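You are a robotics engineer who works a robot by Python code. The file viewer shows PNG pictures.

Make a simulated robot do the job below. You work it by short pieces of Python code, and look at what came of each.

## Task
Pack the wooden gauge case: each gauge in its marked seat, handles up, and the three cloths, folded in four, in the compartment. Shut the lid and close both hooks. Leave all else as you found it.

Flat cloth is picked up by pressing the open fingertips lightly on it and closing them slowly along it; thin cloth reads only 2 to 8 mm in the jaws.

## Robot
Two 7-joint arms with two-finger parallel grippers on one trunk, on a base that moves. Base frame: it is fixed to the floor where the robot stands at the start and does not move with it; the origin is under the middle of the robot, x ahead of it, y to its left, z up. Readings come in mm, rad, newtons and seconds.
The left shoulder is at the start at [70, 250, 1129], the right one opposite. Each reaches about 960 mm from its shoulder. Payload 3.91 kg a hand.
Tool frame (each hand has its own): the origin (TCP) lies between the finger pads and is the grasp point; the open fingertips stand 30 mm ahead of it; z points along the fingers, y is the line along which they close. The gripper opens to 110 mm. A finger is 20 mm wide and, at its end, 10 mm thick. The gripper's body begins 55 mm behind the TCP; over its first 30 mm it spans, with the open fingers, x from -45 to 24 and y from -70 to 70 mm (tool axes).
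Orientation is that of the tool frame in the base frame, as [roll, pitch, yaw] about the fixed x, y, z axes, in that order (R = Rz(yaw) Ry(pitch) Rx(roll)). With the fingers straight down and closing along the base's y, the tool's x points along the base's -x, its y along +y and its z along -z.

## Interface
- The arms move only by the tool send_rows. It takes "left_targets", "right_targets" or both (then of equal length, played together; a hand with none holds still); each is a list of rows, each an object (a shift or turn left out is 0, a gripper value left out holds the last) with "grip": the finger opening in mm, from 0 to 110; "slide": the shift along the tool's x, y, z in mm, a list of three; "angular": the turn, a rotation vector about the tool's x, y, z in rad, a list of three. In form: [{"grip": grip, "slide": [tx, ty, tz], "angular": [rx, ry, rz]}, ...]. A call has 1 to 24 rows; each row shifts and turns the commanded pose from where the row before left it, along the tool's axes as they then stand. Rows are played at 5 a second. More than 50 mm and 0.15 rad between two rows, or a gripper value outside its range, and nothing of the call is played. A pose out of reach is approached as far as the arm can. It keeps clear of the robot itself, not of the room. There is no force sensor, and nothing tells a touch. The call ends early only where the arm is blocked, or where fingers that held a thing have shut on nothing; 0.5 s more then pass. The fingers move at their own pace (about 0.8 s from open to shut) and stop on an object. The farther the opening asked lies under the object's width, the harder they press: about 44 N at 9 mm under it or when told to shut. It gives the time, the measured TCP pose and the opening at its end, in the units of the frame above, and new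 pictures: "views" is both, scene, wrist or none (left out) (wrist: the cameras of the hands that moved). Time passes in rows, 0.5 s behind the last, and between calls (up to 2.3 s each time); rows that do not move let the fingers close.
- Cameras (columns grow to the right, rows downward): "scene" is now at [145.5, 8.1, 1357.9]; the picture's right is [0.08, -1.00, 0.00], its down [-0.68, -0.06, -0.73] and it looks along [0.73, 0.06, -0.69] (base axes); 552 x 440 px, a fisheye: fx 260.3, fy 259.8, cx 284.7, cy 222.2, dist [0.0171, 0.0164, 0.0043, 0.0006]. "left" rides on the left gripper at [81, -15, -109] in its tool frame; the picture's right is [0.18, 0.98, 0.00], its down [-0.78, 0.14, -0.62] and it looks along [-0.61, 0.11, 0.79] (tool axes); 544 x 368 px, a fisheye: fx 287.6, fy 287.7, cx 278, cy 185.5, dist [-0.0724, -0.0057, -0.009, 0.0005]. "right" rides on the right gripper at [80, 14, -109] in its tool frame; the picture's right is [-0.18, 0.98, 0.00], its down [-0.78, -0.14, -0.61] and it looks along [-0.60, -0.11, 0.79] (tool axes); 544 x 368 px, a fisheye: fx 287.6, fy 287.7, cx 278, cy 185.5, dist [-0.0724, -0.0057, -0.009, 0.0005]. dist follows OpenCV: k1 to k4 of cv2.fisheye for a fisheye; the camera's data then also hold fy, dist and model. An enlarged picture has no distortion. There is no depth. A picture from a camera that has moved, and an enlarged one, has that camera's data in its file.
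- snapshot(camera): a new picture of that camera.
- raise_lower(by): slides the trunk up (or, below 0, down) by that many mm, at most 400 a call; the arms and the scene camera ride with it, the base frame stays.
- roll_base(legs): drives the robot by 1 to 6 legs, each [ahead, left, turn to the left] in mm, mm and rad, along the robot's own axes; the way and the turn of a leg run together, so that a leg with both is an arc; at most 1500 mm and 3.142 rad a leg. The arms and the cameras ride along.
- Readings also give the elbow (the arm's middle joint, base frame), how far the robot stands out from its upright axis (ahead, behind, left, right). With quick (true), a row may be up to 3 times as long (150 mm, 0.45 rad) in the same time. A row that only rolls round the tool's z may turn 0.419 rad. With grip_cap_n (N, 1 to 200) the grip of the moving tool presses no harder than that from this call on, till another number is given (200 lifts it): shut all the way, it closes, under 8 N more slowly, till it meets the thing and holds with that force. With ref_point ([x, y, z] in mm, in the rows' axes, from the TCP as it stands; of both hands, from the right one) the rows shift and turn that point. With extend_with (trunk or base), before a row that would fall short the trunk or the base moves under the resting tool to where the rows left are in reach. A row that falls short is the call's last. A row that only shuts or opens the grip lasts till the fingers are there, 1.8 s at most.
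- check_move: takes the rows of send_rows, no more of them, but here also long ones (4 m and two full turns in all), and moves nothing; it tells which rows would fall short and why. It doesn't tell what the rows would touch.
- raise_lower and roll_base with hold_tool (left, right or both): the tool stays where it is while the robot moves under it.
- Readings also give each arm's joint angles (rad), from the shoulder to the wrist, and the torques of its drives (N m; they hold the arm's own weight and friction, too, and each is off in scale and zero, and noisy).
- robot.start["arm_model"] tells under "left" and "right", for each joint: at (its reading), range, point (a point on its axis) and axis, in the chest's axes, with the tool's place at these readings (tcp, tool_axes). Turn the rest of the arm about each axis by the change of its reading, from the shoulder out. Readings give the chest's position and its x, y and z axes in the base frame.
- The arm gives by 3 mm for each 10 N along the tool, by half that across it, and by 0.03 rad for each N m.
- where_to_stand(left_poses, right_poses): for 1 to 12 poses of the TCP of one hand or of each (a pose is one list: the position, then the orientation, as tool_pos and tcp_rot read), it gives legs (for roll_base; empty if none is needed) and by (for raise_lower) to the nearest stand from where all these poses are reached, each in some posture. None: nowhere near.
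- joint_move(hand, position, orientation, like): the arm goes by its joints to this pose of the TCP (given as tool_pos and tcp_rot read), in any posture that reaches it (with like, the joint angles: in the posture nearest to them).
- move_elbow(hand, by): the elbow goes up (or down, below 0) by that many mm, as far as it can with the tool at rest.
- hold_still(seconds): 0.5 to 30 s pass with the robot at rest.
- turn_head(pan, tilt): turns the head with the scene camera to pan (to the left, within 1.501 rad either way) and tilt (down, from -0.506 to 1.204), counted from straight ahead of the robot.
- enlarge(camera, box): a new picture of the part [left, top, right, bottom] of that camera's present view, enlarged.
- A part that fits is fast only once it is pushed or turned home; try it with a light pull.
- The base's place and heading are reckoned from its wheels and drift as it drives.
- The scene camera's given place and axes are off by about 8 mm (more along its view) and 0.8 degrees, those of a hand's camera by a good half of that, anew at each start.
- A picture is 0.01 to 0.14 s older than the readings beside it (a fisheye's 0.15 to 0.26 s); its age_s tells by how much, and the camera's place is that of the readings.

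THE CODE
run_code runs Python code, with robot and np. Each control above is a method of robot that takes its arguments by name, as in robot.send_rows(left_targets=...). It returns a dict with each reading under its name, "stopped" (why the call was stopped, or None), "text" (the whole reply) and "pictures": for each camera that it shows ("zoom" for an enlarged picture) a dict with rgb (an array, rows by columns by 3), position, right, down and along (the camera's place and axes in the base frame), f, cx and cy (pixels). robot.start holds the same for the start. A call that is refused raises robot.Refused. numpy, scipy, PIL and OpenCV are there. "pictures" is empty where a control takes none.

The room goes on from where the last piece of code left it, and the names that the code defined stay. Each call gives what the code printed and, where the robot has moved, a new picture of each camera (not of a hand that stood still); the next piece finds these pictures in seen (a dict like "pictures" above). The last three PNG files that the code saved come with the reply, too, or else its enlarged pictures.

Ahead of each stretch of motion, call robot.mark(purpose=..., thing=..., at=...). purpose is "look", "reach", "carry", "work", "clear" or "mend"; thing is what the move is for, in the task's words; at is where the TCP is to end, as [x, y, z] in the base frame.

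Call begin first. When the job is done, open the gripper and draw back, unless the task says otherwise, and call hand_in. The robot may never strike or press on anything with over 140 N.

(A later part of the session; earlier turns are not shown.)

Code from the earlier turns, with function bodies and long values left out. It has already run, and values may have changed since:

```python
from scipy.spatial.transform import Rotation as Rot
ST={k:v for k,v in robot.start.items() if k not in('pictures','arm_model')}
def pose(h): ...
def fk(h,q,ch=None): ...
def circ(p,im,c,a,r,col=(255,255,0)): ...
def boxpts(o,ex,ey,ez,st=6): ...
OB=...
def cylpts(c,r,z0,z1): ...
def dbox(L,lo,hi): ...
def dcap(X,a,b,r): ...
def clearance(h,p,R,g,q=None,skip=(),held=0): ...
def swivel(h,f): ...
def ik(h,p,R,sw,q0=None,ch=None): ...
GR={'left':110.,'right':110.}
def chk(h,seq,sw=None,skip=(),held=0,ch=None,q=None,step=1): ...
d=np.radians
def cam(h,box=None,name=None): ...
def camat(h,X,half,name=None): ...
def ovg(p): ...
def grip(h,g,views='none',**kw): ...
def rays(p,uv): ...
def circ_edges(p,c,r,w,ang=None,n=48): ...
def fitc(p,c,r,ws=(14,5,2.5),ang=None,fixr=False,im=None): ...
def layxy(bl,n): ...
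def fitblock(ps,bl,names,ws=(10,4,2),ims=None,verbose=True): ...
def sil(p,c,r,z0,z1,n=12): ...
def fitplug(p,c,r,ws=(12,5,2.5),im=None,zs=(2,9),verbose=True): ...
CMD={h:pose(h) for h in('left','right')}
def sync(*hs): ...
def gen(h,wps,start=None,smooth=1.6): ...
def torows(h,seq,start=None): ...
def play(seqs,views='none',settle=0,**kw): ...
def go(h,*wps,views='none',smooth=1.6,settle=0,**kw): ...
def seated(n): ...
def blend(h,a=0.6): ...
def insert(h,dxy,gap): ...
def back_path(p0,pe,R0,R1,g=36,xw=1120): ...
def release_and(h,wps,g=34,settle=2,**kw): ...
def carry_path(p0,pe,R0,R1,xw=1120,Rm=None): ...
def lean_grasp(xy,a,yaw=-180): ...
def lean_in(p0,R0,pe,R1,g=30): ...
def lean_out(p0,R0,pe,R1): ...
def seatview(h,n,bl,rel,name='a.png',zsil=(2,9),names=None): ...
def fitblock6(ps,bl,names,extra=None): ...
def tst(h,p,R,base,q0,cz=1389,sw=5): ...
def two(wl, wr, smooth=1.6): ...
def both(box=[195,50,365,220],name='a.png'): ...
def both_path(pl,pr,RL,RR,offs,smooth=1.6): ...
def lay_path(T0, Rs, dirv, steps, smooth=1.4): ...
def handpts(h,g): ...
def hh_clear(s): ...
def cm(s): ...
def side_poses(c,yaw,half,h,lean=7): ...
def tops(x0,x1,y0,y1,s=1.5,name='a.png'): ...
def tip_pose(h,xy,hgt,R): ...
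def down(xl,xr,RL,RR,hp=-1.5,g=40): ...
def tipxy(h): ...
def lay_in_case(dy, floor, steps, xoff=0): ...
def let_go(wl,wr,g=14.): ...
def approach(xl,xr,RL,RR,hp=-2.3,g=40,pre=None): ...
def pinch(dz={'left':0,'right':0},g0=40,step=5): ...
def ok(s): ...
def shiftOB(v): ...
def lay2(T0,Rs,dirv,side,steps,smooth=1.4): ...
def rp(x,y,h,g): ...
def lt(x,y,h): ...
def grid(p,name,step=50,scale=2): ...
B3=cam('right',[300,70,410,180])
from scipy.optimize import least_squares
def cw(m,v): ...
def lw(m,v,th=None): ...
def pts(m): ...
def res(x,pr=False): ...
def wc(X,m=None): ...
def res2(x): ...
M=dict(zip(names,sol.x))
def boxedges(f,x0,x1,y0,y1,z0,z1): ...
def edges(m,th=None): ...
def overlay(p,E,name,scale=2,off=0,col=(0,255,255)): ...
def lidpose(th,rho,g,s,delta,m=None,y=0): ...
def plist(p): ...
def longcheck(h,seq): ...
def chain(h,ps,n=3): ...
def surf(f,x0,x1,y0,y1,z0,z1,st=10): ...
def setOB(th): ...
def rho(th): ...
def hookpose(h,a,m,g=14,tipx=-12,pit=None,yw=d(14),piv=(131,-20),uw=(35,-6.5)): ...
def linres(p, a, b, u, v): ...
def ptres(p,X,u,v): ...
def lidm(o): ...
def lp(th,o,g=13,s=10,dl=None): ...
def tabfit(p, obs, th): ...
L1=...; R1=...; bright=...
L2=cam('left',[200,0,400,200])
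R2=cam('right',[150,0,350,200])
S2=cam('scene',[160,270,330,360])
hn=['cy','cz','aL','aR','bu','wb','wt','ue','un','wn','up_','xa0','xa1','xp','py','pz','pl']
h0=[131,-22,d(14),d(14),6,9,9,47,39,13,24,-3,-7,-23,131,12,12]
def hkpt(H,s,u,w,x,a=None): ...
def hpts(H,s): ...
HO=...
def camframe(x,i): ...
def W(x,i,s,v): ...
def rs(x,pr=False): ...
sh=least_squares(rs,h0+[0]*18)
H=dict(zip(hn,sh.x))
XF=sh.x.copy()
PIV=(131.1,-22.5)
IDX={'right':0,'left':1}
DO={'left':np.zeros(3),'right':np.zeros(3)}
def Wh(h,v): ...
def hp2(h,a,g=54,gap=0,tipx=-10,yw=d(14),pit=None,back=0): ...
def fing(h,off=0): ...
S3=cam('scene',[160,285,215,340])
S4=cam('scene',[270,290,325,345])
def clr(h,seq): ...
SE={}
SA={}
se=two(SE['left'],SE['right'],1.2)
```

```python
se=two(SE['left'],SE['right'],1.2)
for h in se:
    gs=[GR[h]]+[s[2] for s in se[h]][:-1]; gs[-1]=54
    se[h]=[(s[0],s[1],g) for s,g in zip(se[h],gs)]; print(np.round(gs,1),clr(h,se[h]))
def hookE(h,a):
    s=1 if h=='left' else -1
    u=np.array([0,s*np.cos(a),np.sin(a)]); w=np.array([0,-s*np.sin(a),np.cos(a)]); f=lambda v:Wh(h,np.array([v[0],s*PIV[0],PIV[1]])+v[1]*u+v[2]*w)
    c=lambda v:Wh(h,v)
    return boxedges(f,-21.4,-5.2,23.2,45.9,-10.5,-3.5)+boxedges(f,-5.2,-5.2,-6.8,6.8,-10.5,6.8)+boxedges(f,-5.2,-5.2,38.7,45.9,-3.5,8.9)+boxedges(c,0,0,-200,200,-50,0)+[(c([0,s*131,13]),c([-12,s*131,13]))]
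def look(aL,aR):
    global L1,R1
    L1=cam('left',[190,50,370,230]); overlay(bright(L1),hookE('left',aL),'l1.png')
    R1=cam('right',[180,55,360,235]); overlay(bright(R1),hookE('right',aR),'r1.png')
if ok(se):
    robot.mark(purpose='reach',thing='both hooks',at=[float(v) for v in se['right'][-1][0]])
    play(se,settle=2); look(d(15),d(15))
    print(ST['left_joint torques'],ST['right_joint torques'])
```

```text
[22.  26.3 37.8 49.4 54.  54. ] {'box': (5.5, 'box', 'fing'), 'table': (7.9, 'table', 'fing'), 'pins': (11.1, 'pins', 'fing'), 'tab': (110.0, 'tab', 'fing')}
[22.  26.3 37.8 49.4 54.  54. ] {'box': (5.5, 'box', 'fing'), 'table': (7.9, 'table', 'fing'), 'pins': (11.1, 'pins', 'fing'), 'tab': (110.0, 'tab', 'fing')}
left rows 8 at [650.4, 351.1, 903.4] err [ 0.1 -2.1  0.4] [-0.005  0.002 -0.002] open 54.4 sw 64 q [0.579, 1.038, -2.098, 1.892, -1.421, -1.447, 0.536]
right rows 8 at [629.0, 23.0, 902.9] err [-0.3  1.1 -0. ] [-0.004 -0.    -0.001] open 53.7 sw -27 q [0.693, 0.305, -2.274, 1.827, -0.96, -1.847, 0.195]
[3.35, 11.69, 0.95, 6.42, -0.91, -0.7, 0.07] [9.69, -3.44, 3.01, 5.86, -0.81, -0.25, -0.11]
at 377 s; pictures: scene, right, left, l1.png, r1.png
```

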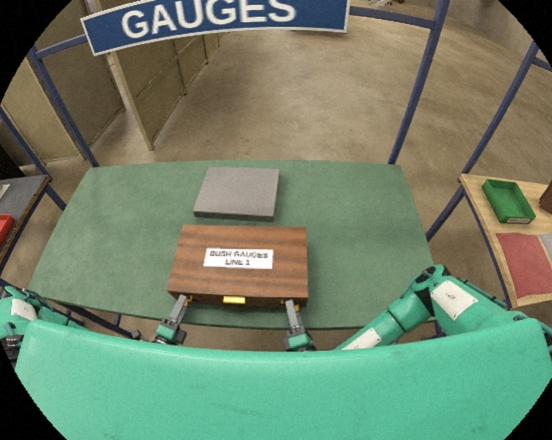

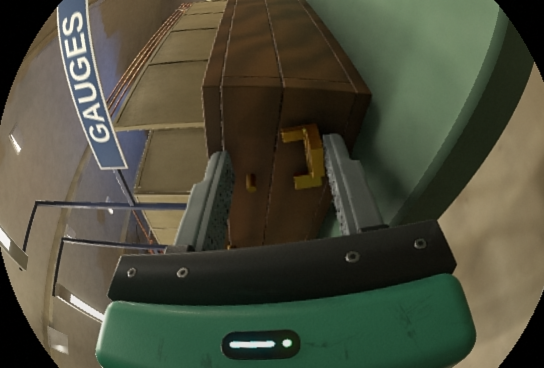

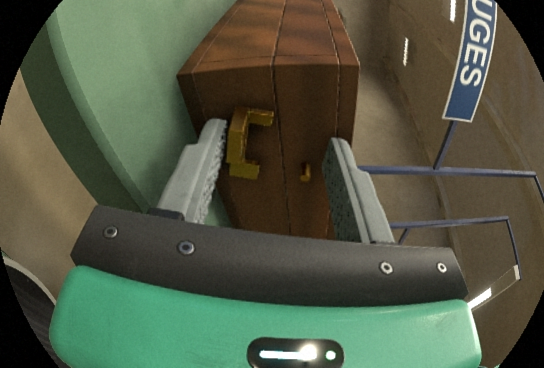

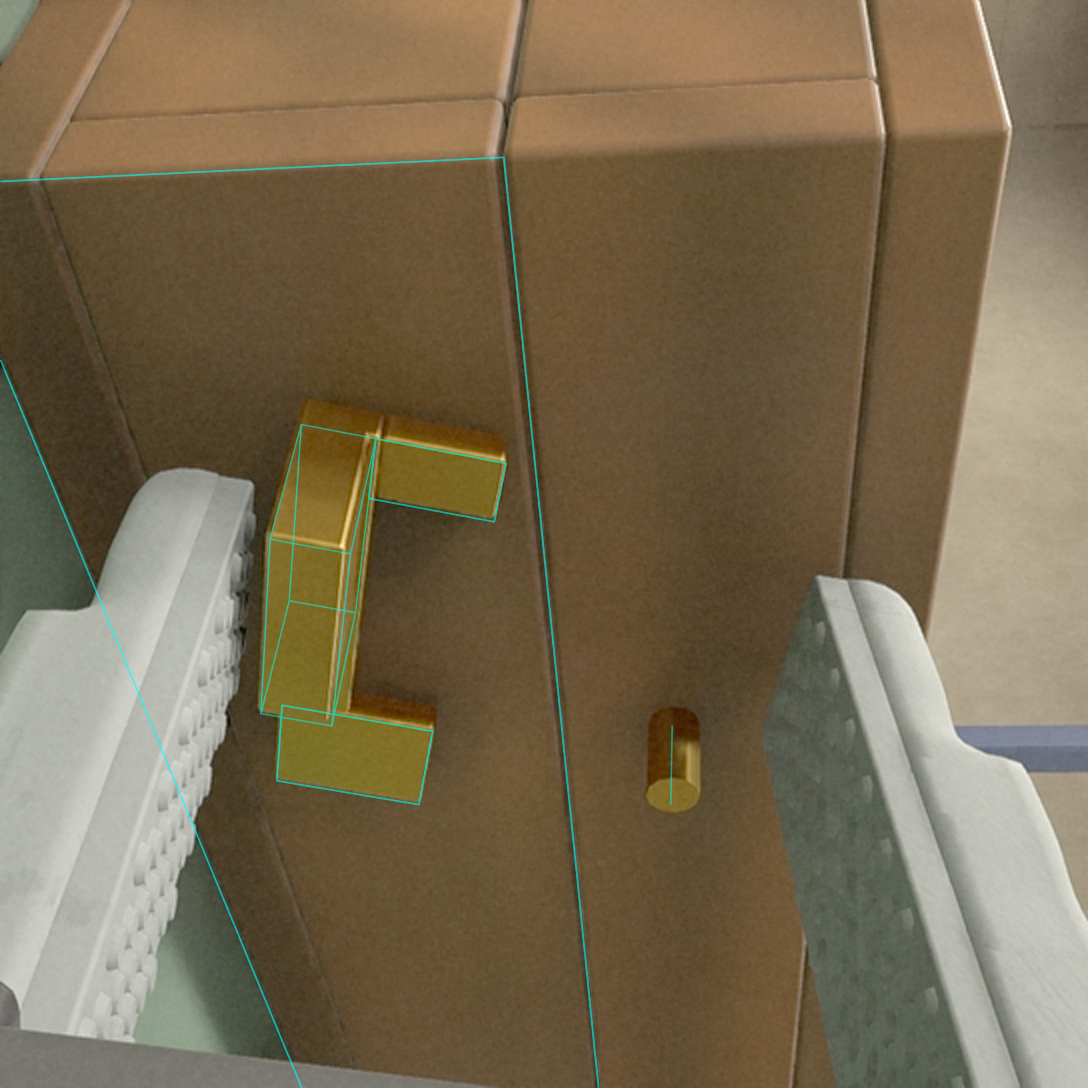

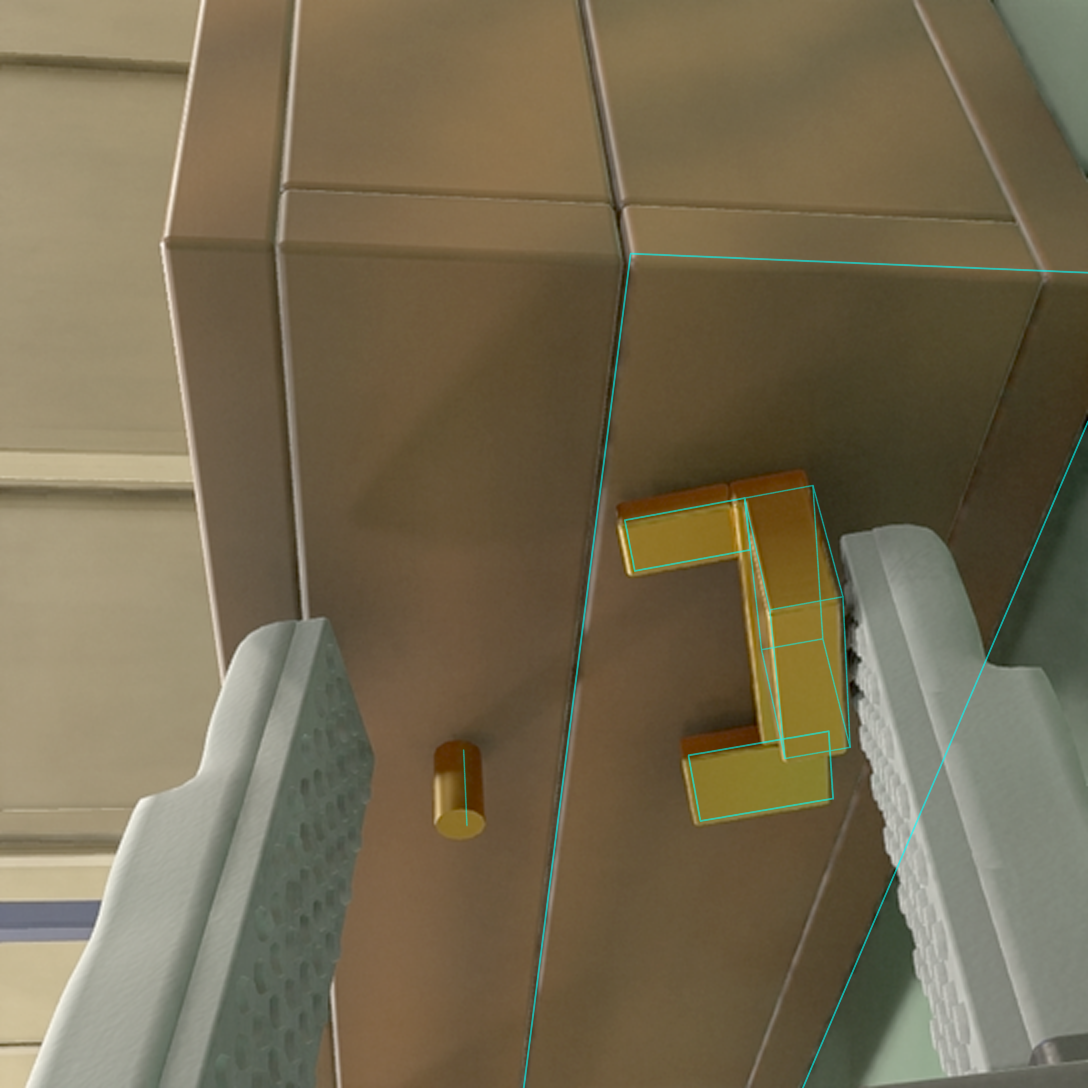

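```python
SA={h:[(*hp2(h,d(a),54,0.8),0.3 if a<20 else 0.6) for a in(17,25,35,45,55,62,69)] for h in('left','right')}
sa=two(SA['left'],SA['right'],1.2)
if ok(sa):
    robot.mark(purpose='work',thing='both hooks',at=[float(v) for v in sa['right'][-1][0]])
    play(sa,settle=2); look(d(69),d(69))
    print(ST['left_joint torques'],ST['right_joint torques'])
```

```text
left rows 15 at [647.8, 317.2, 921.6] err [ 0.1 -1.2  0.4] [-0.005  0.006  0.003] open 54.4 sw 42 q [0.613, 0.988, -2.107, 2.049, -1.175, -1.51, -0.583]
right rows 15 at [628.6, 57.9, 921.6] err [-0.6  1.4 -0.1] [ 0.001  0.001 -0.005] open 53.7 sw -51 q [0.457, 0.325, -1.92, 1.871, -0.981, -1.733, -0.984]
[3.47, 9.62, 0.92, 7.14, -1.01, -0.53, 0.12] [7.03, -4.74, 2.92, 6.83, -0.98, 0.18, -0.08]
at 380 s; pictures: scene, right, left, l1.png, r1.png
```

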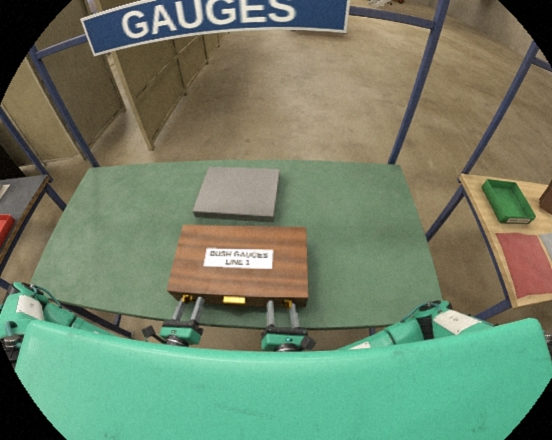

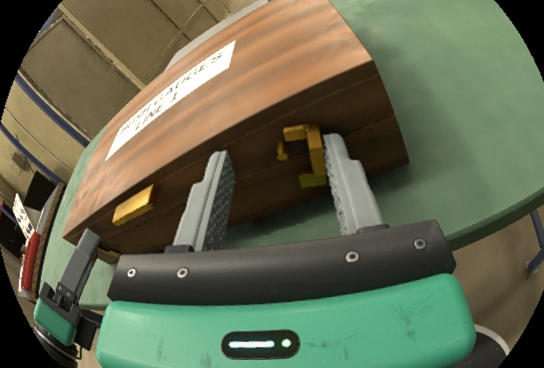

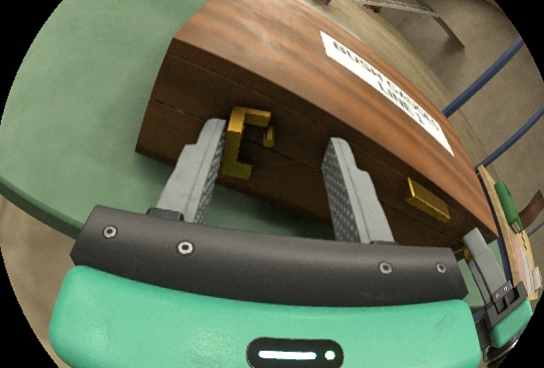

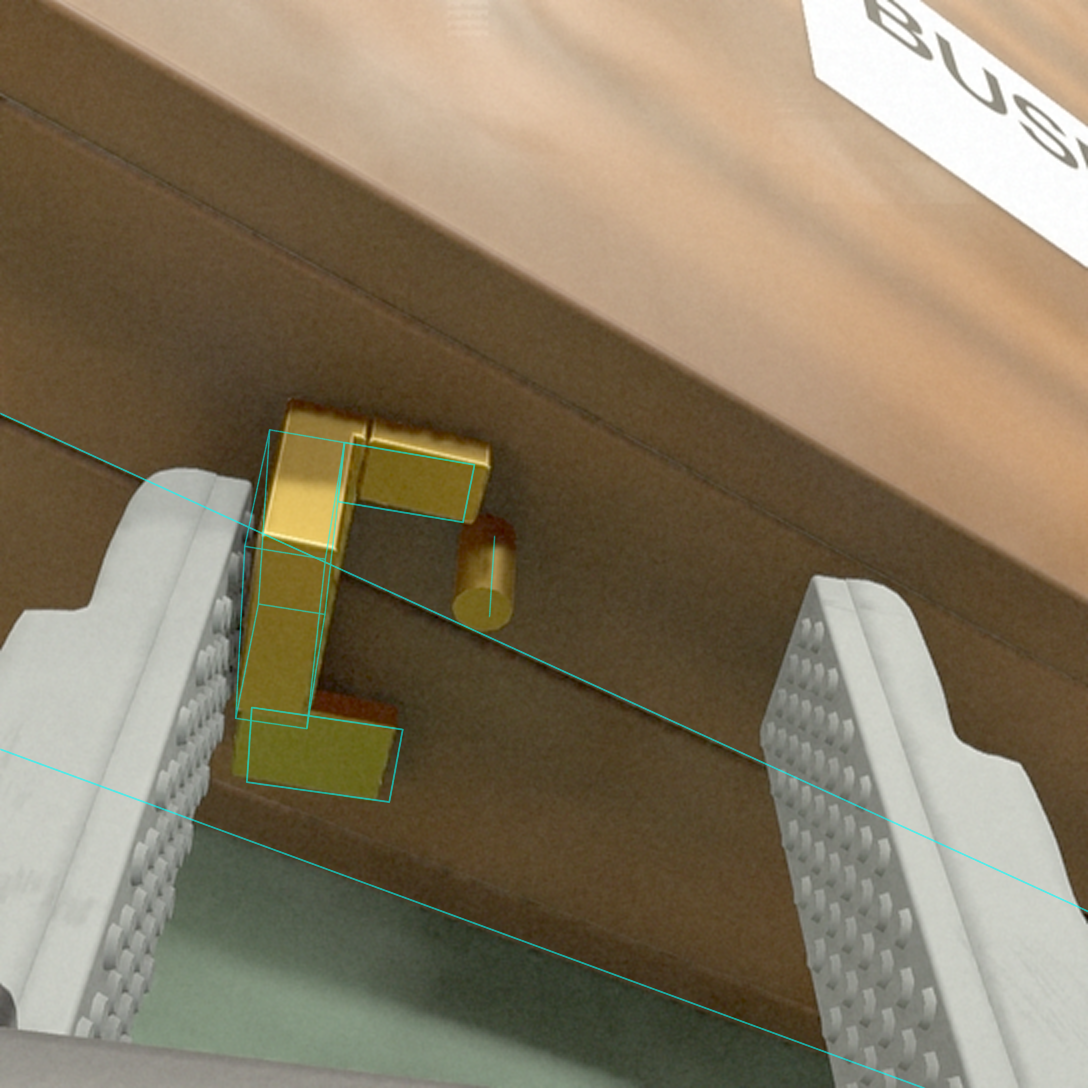

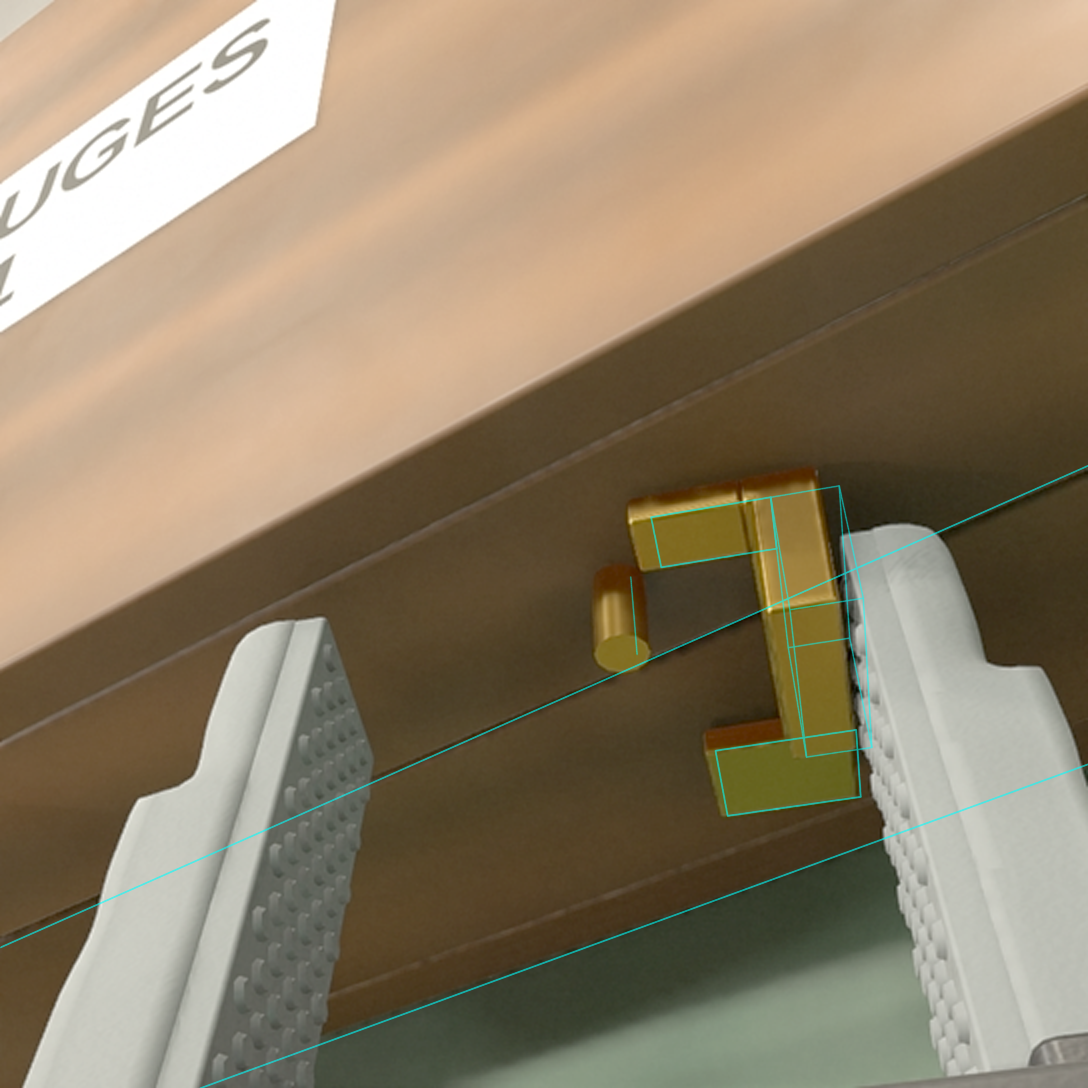

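```python
SA={h:[(*hp2(h,d(a),54,0.8),v) for a,v in((78,0.4),(e-4,0.3),(e,0.2))] for h,e in(('left',89),('right',90))}
sa=two(SA['left'],SA['right'],1.0)
if ok(sa):
    robot.mark(purpose='work',thing='both hooks',at=[float(v) for v in sa['right'][-1][0]])
    play(sa,settle=3)
    L1=cam('left',[200,90,300,190]); grid(bright(L1),'l1.png')
    R1=cam('right',[255,105,355,205]); grid(bright(R1),'r1.png')
    S1=cam('scene',[165,225,315,375]); grid(bright(S1,0.8),'s1.png')
    print(ST['left_joint torques'],ST['right_joint torques'])
```

```text
left rows 13 at [647.3, 304.0, 918.1] err [ 0.5 -0.2 -0.6] [-0.001  0.006  0.002] open 55.1 sw 26 q [0.606, 0.929, -2.1, 2.058, -1.098, -1.588, -0.979]
right rows 13 at [629.0, 71.9, 919.2] err [-0.   0.4  0.1] [ 0.     0.003 -0.003] open 54.1 sw -57 q [0.386, 0.281, -1.833, 1.834, -0.988, -1.742, -1.4]
[4.13, 5.63, 1.84, 9.19, -1.99, 0.19, 0.05] [5.94, -7.6, 2.99, 7.48, -1.12, 0.61, -0.18]
at 383 s; pictures: scene, right, left, l1.png, r1.png, s1.png
```

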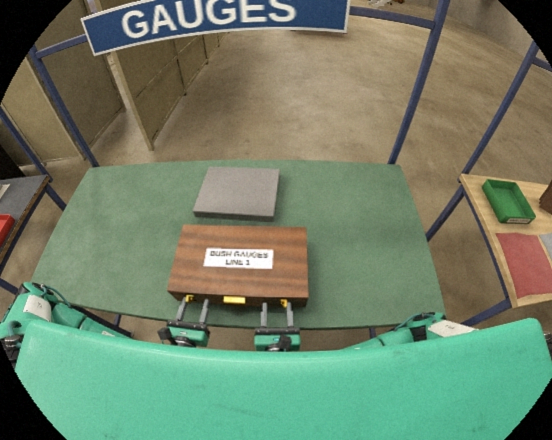

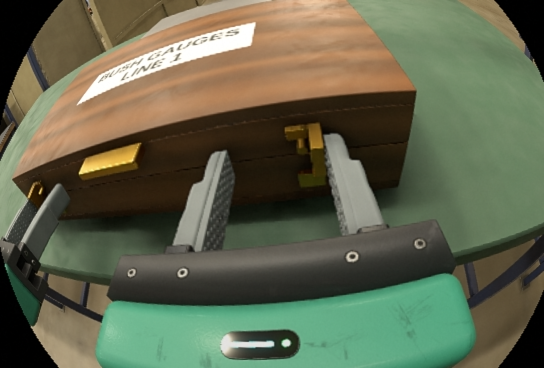

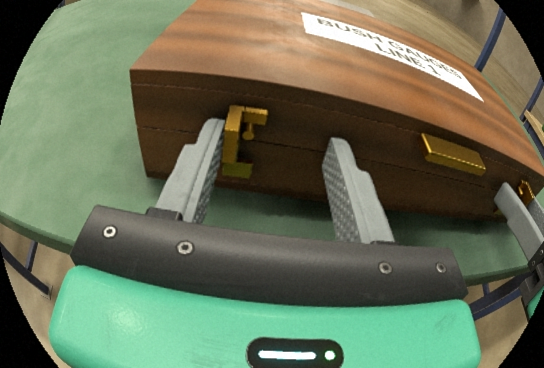

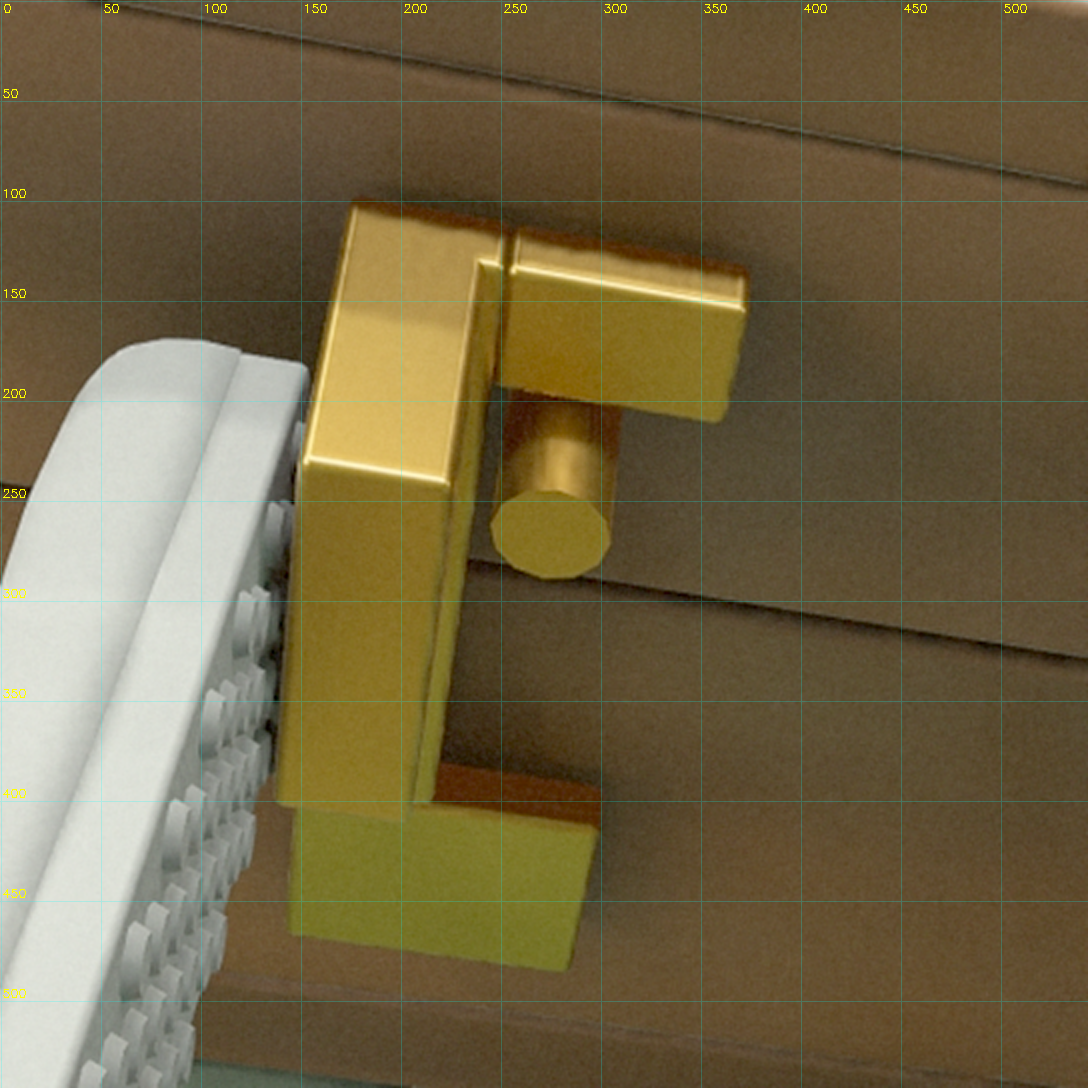

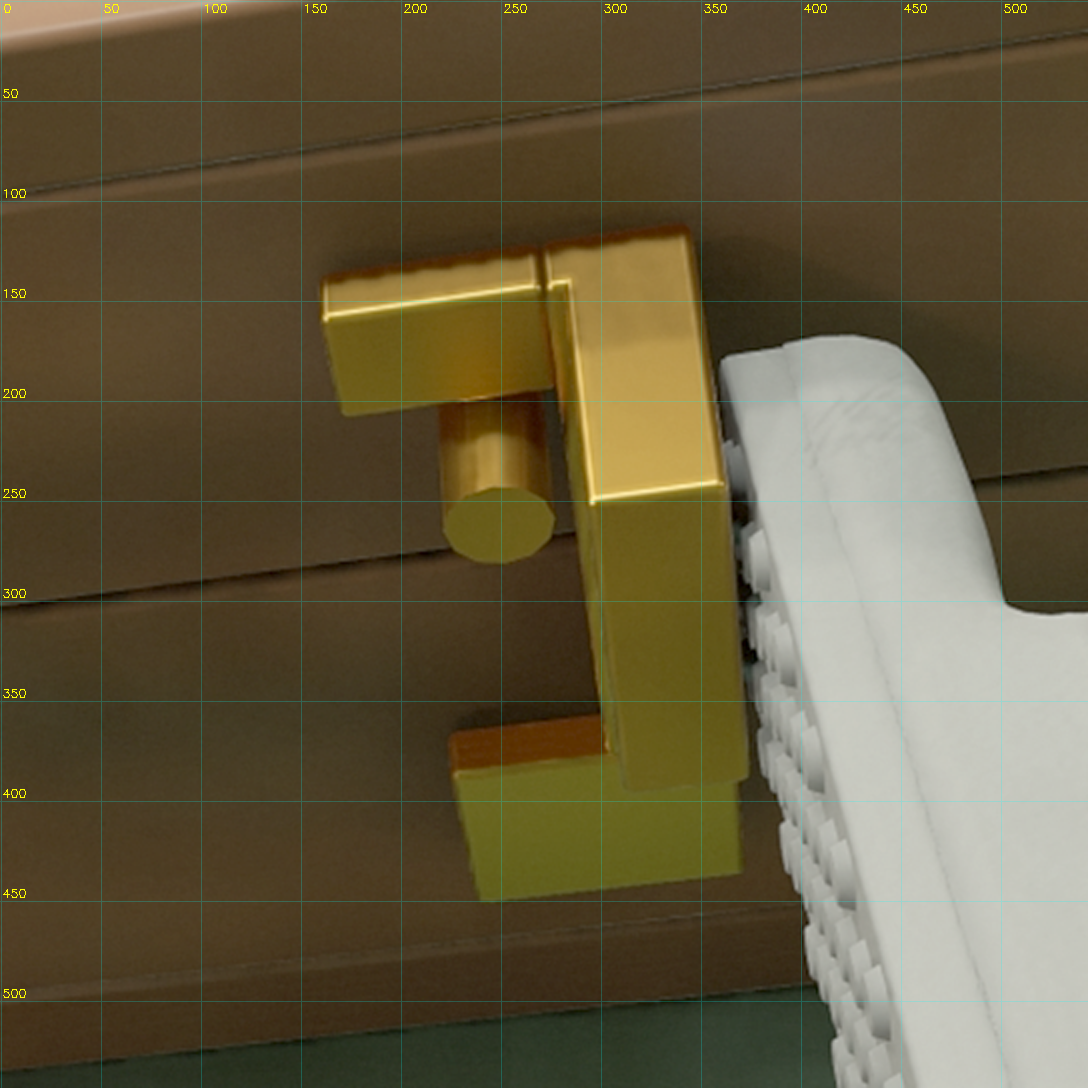

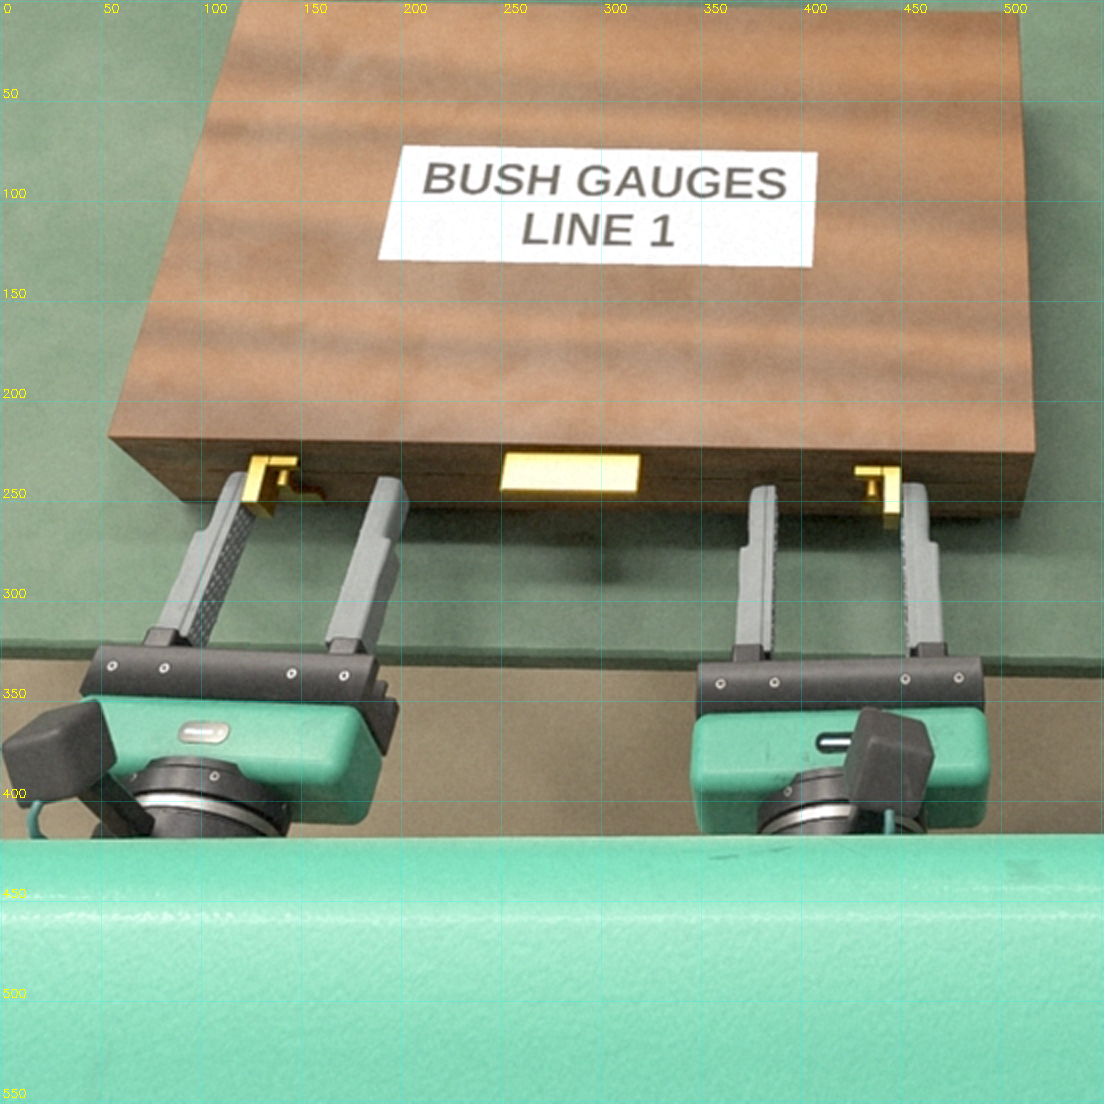

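```python
Wp={}
for h,s in(('left',1),('right',-1)):
    p,R=CMD[h]; f=R.apply([0,0,1]); R2=Rot.from_rotvec([0,d(16),0])*R
    Wp[h]=[(p+[0,s*1.5,0],R,66,0.05),(p+[0,s*3,0]-26*f,R,80,0.35),(p+[-75,s*60,85],R2,90,0.7)]
sc=two(Wp['left'],Wp['right'],1.0)
for h in sc: print(h,len(sc[h]),sc[h][-1][0],clr(h,sc[h]),[round(x[2]) for x in sc[h]])
print(hh_clear(sc))
if ok(sc):
    robot.mark(purpose='clear',thing='both hooks',at=[float(v) for v in sc['right'][-1][0]])
    play(sc,settle=3)
    L1=camat('left',Wh('left',[-5,131,0]),40); grid(bright(L1),'l1.png')
    R1=camat('right',Wh('right',[-5,-131,0]),40); grid(bright(R1),'r1.png')
    S1=cam('scene',[145,160,335,350]); overlay(bright(S1,0.8),edges(lidm([0,0,0]),0),'s1.png')
```

```text
left 7 [ 571.805  364.156 1003.677] {'box': (7.2, 'box', 'fing'), 'table': (50.3, 'table', 'fing'), 'pins': (12.4, 'pins', 'fing'), 'tab': (43.2, 'tab', 'fing')} [60, 70, 78, 83, 86, 89, 90]
right 7 [ 554.035   11.522 1004.108] {'box': (7.1, 'box', 'fing'), 'table': (50.7, 'table', 'fing'), 'pins': (11.8, 'pins', 'fing'), 'tab': (42.4, 'tab', 'fing')} [60, 70, 78, 83, 86, 89, 90]
[123, 126, 131, 157, 188, 218, 233]
left rows 10 at [572.0, 361.9, 1004.0] err [ 0.2 -2.3  0.3] [-0.002  0.001  0.001] open 88.2 sw 81 q [0.614, 1.323, -2.166, 2.45, -1.051, -1.393, -1.068]
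right rows 10 at [554.0, 12.5, 1004.1] err [-0.  1. -0.] [-0.001  0.002  0.005] open 89.1 sw -83 q [0.091, 0.452, -1.621, 2.3, -0.984, -1.733, -1.773]
at 386 s; pictures: scene, right, left, l1.png, r1.png, s1.png
```

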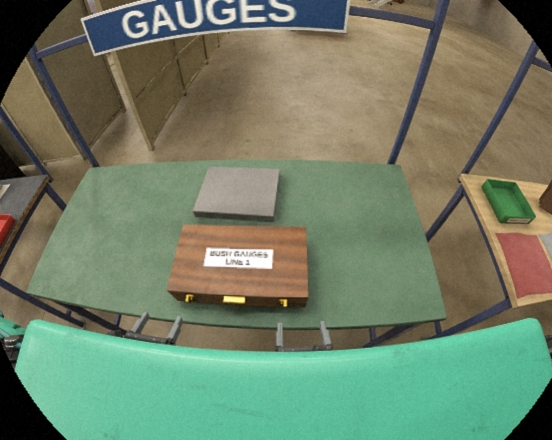

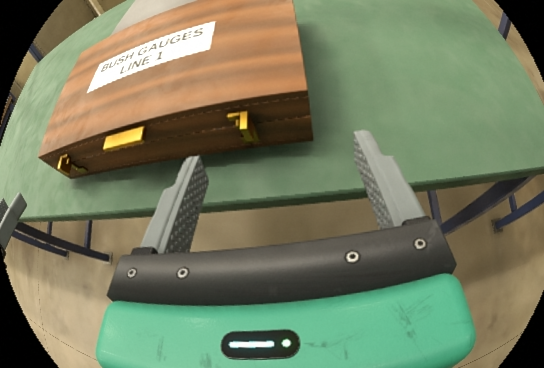

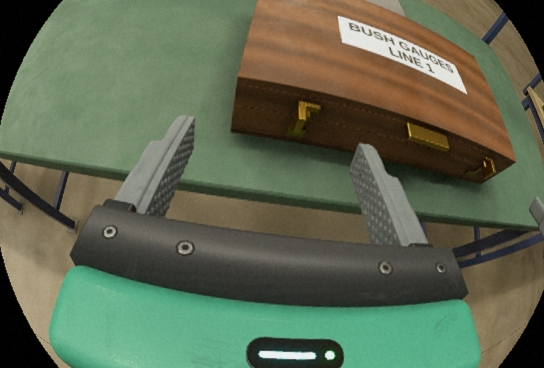

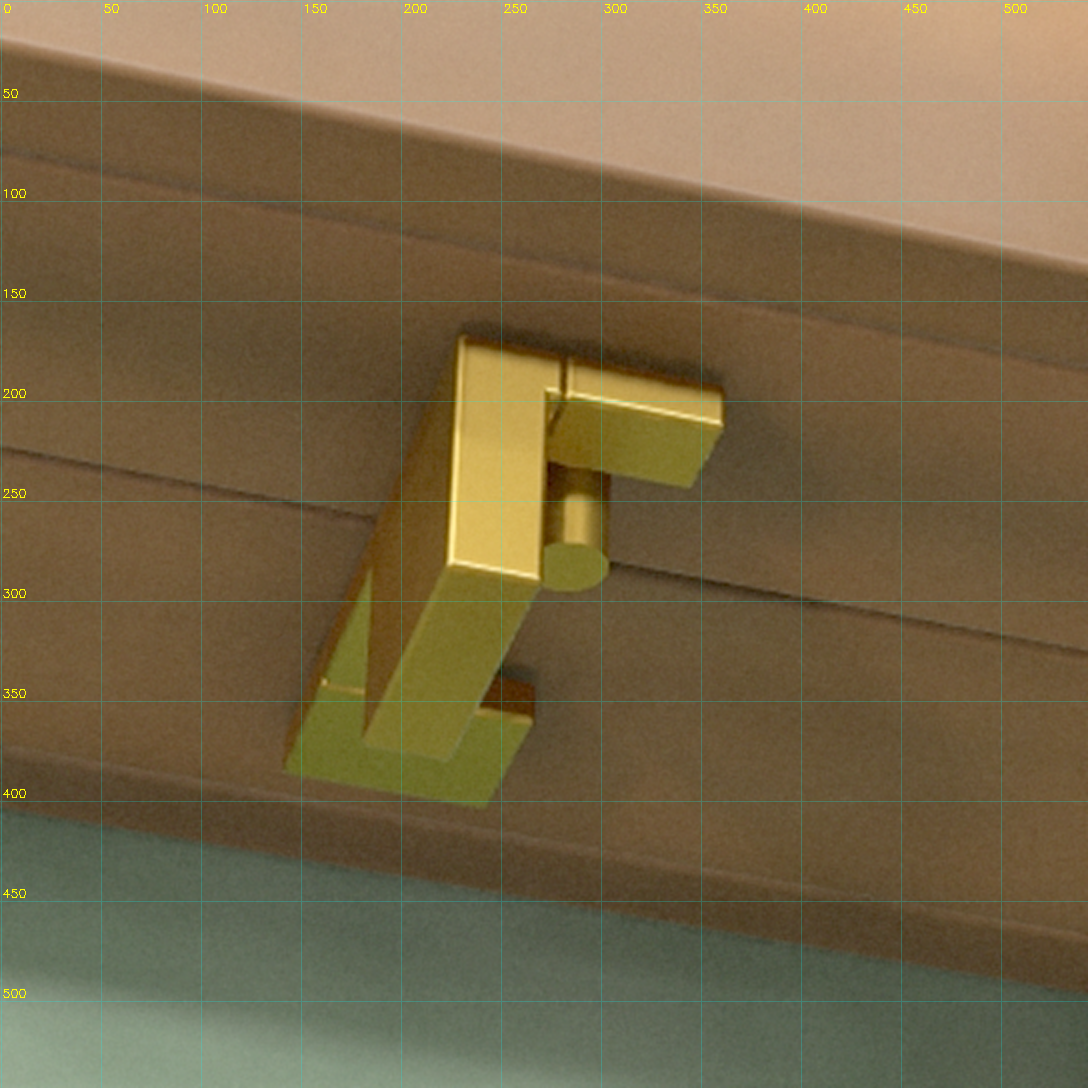

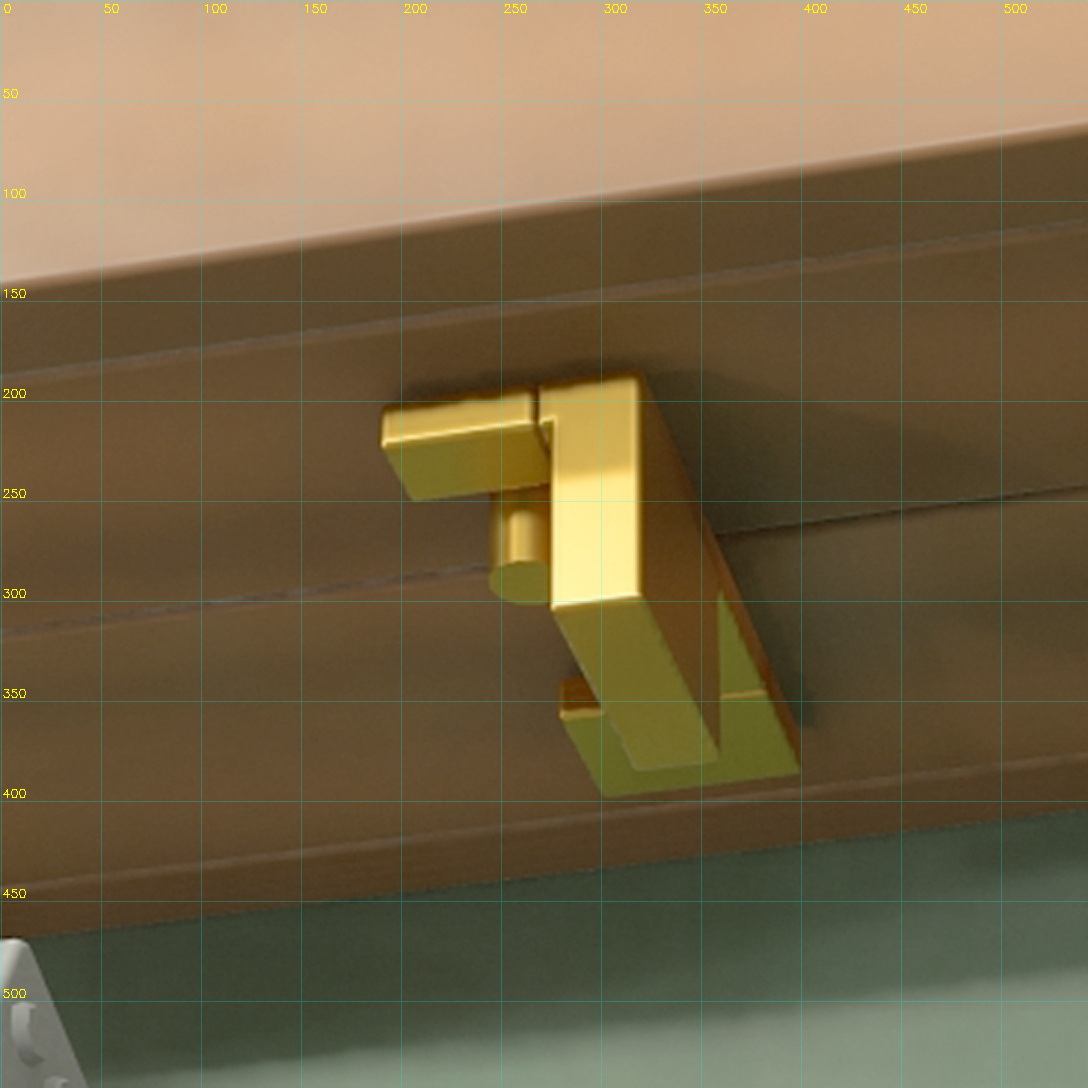

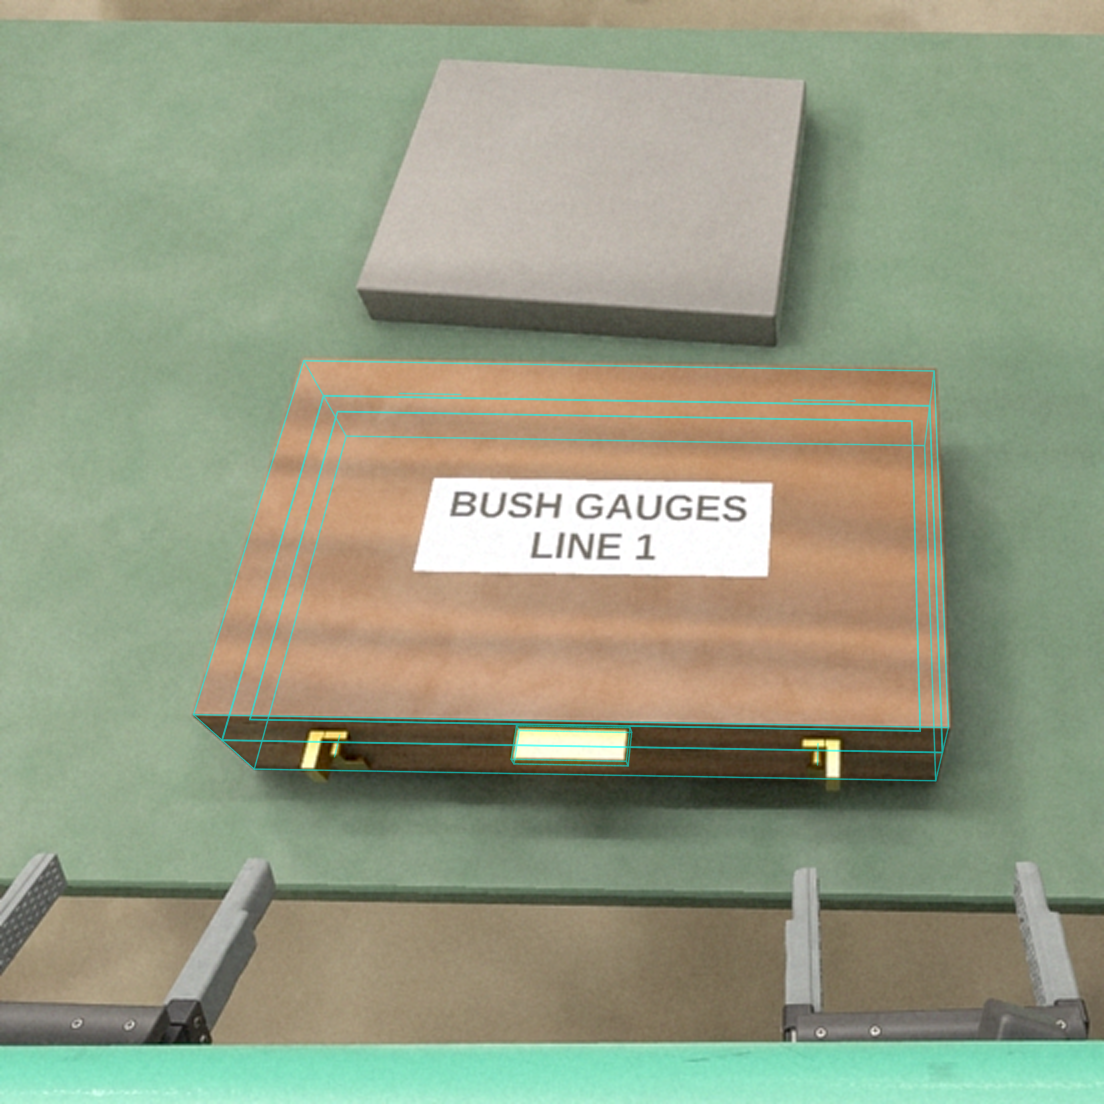

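Request:
hand_in()

```text
Handed in.
```

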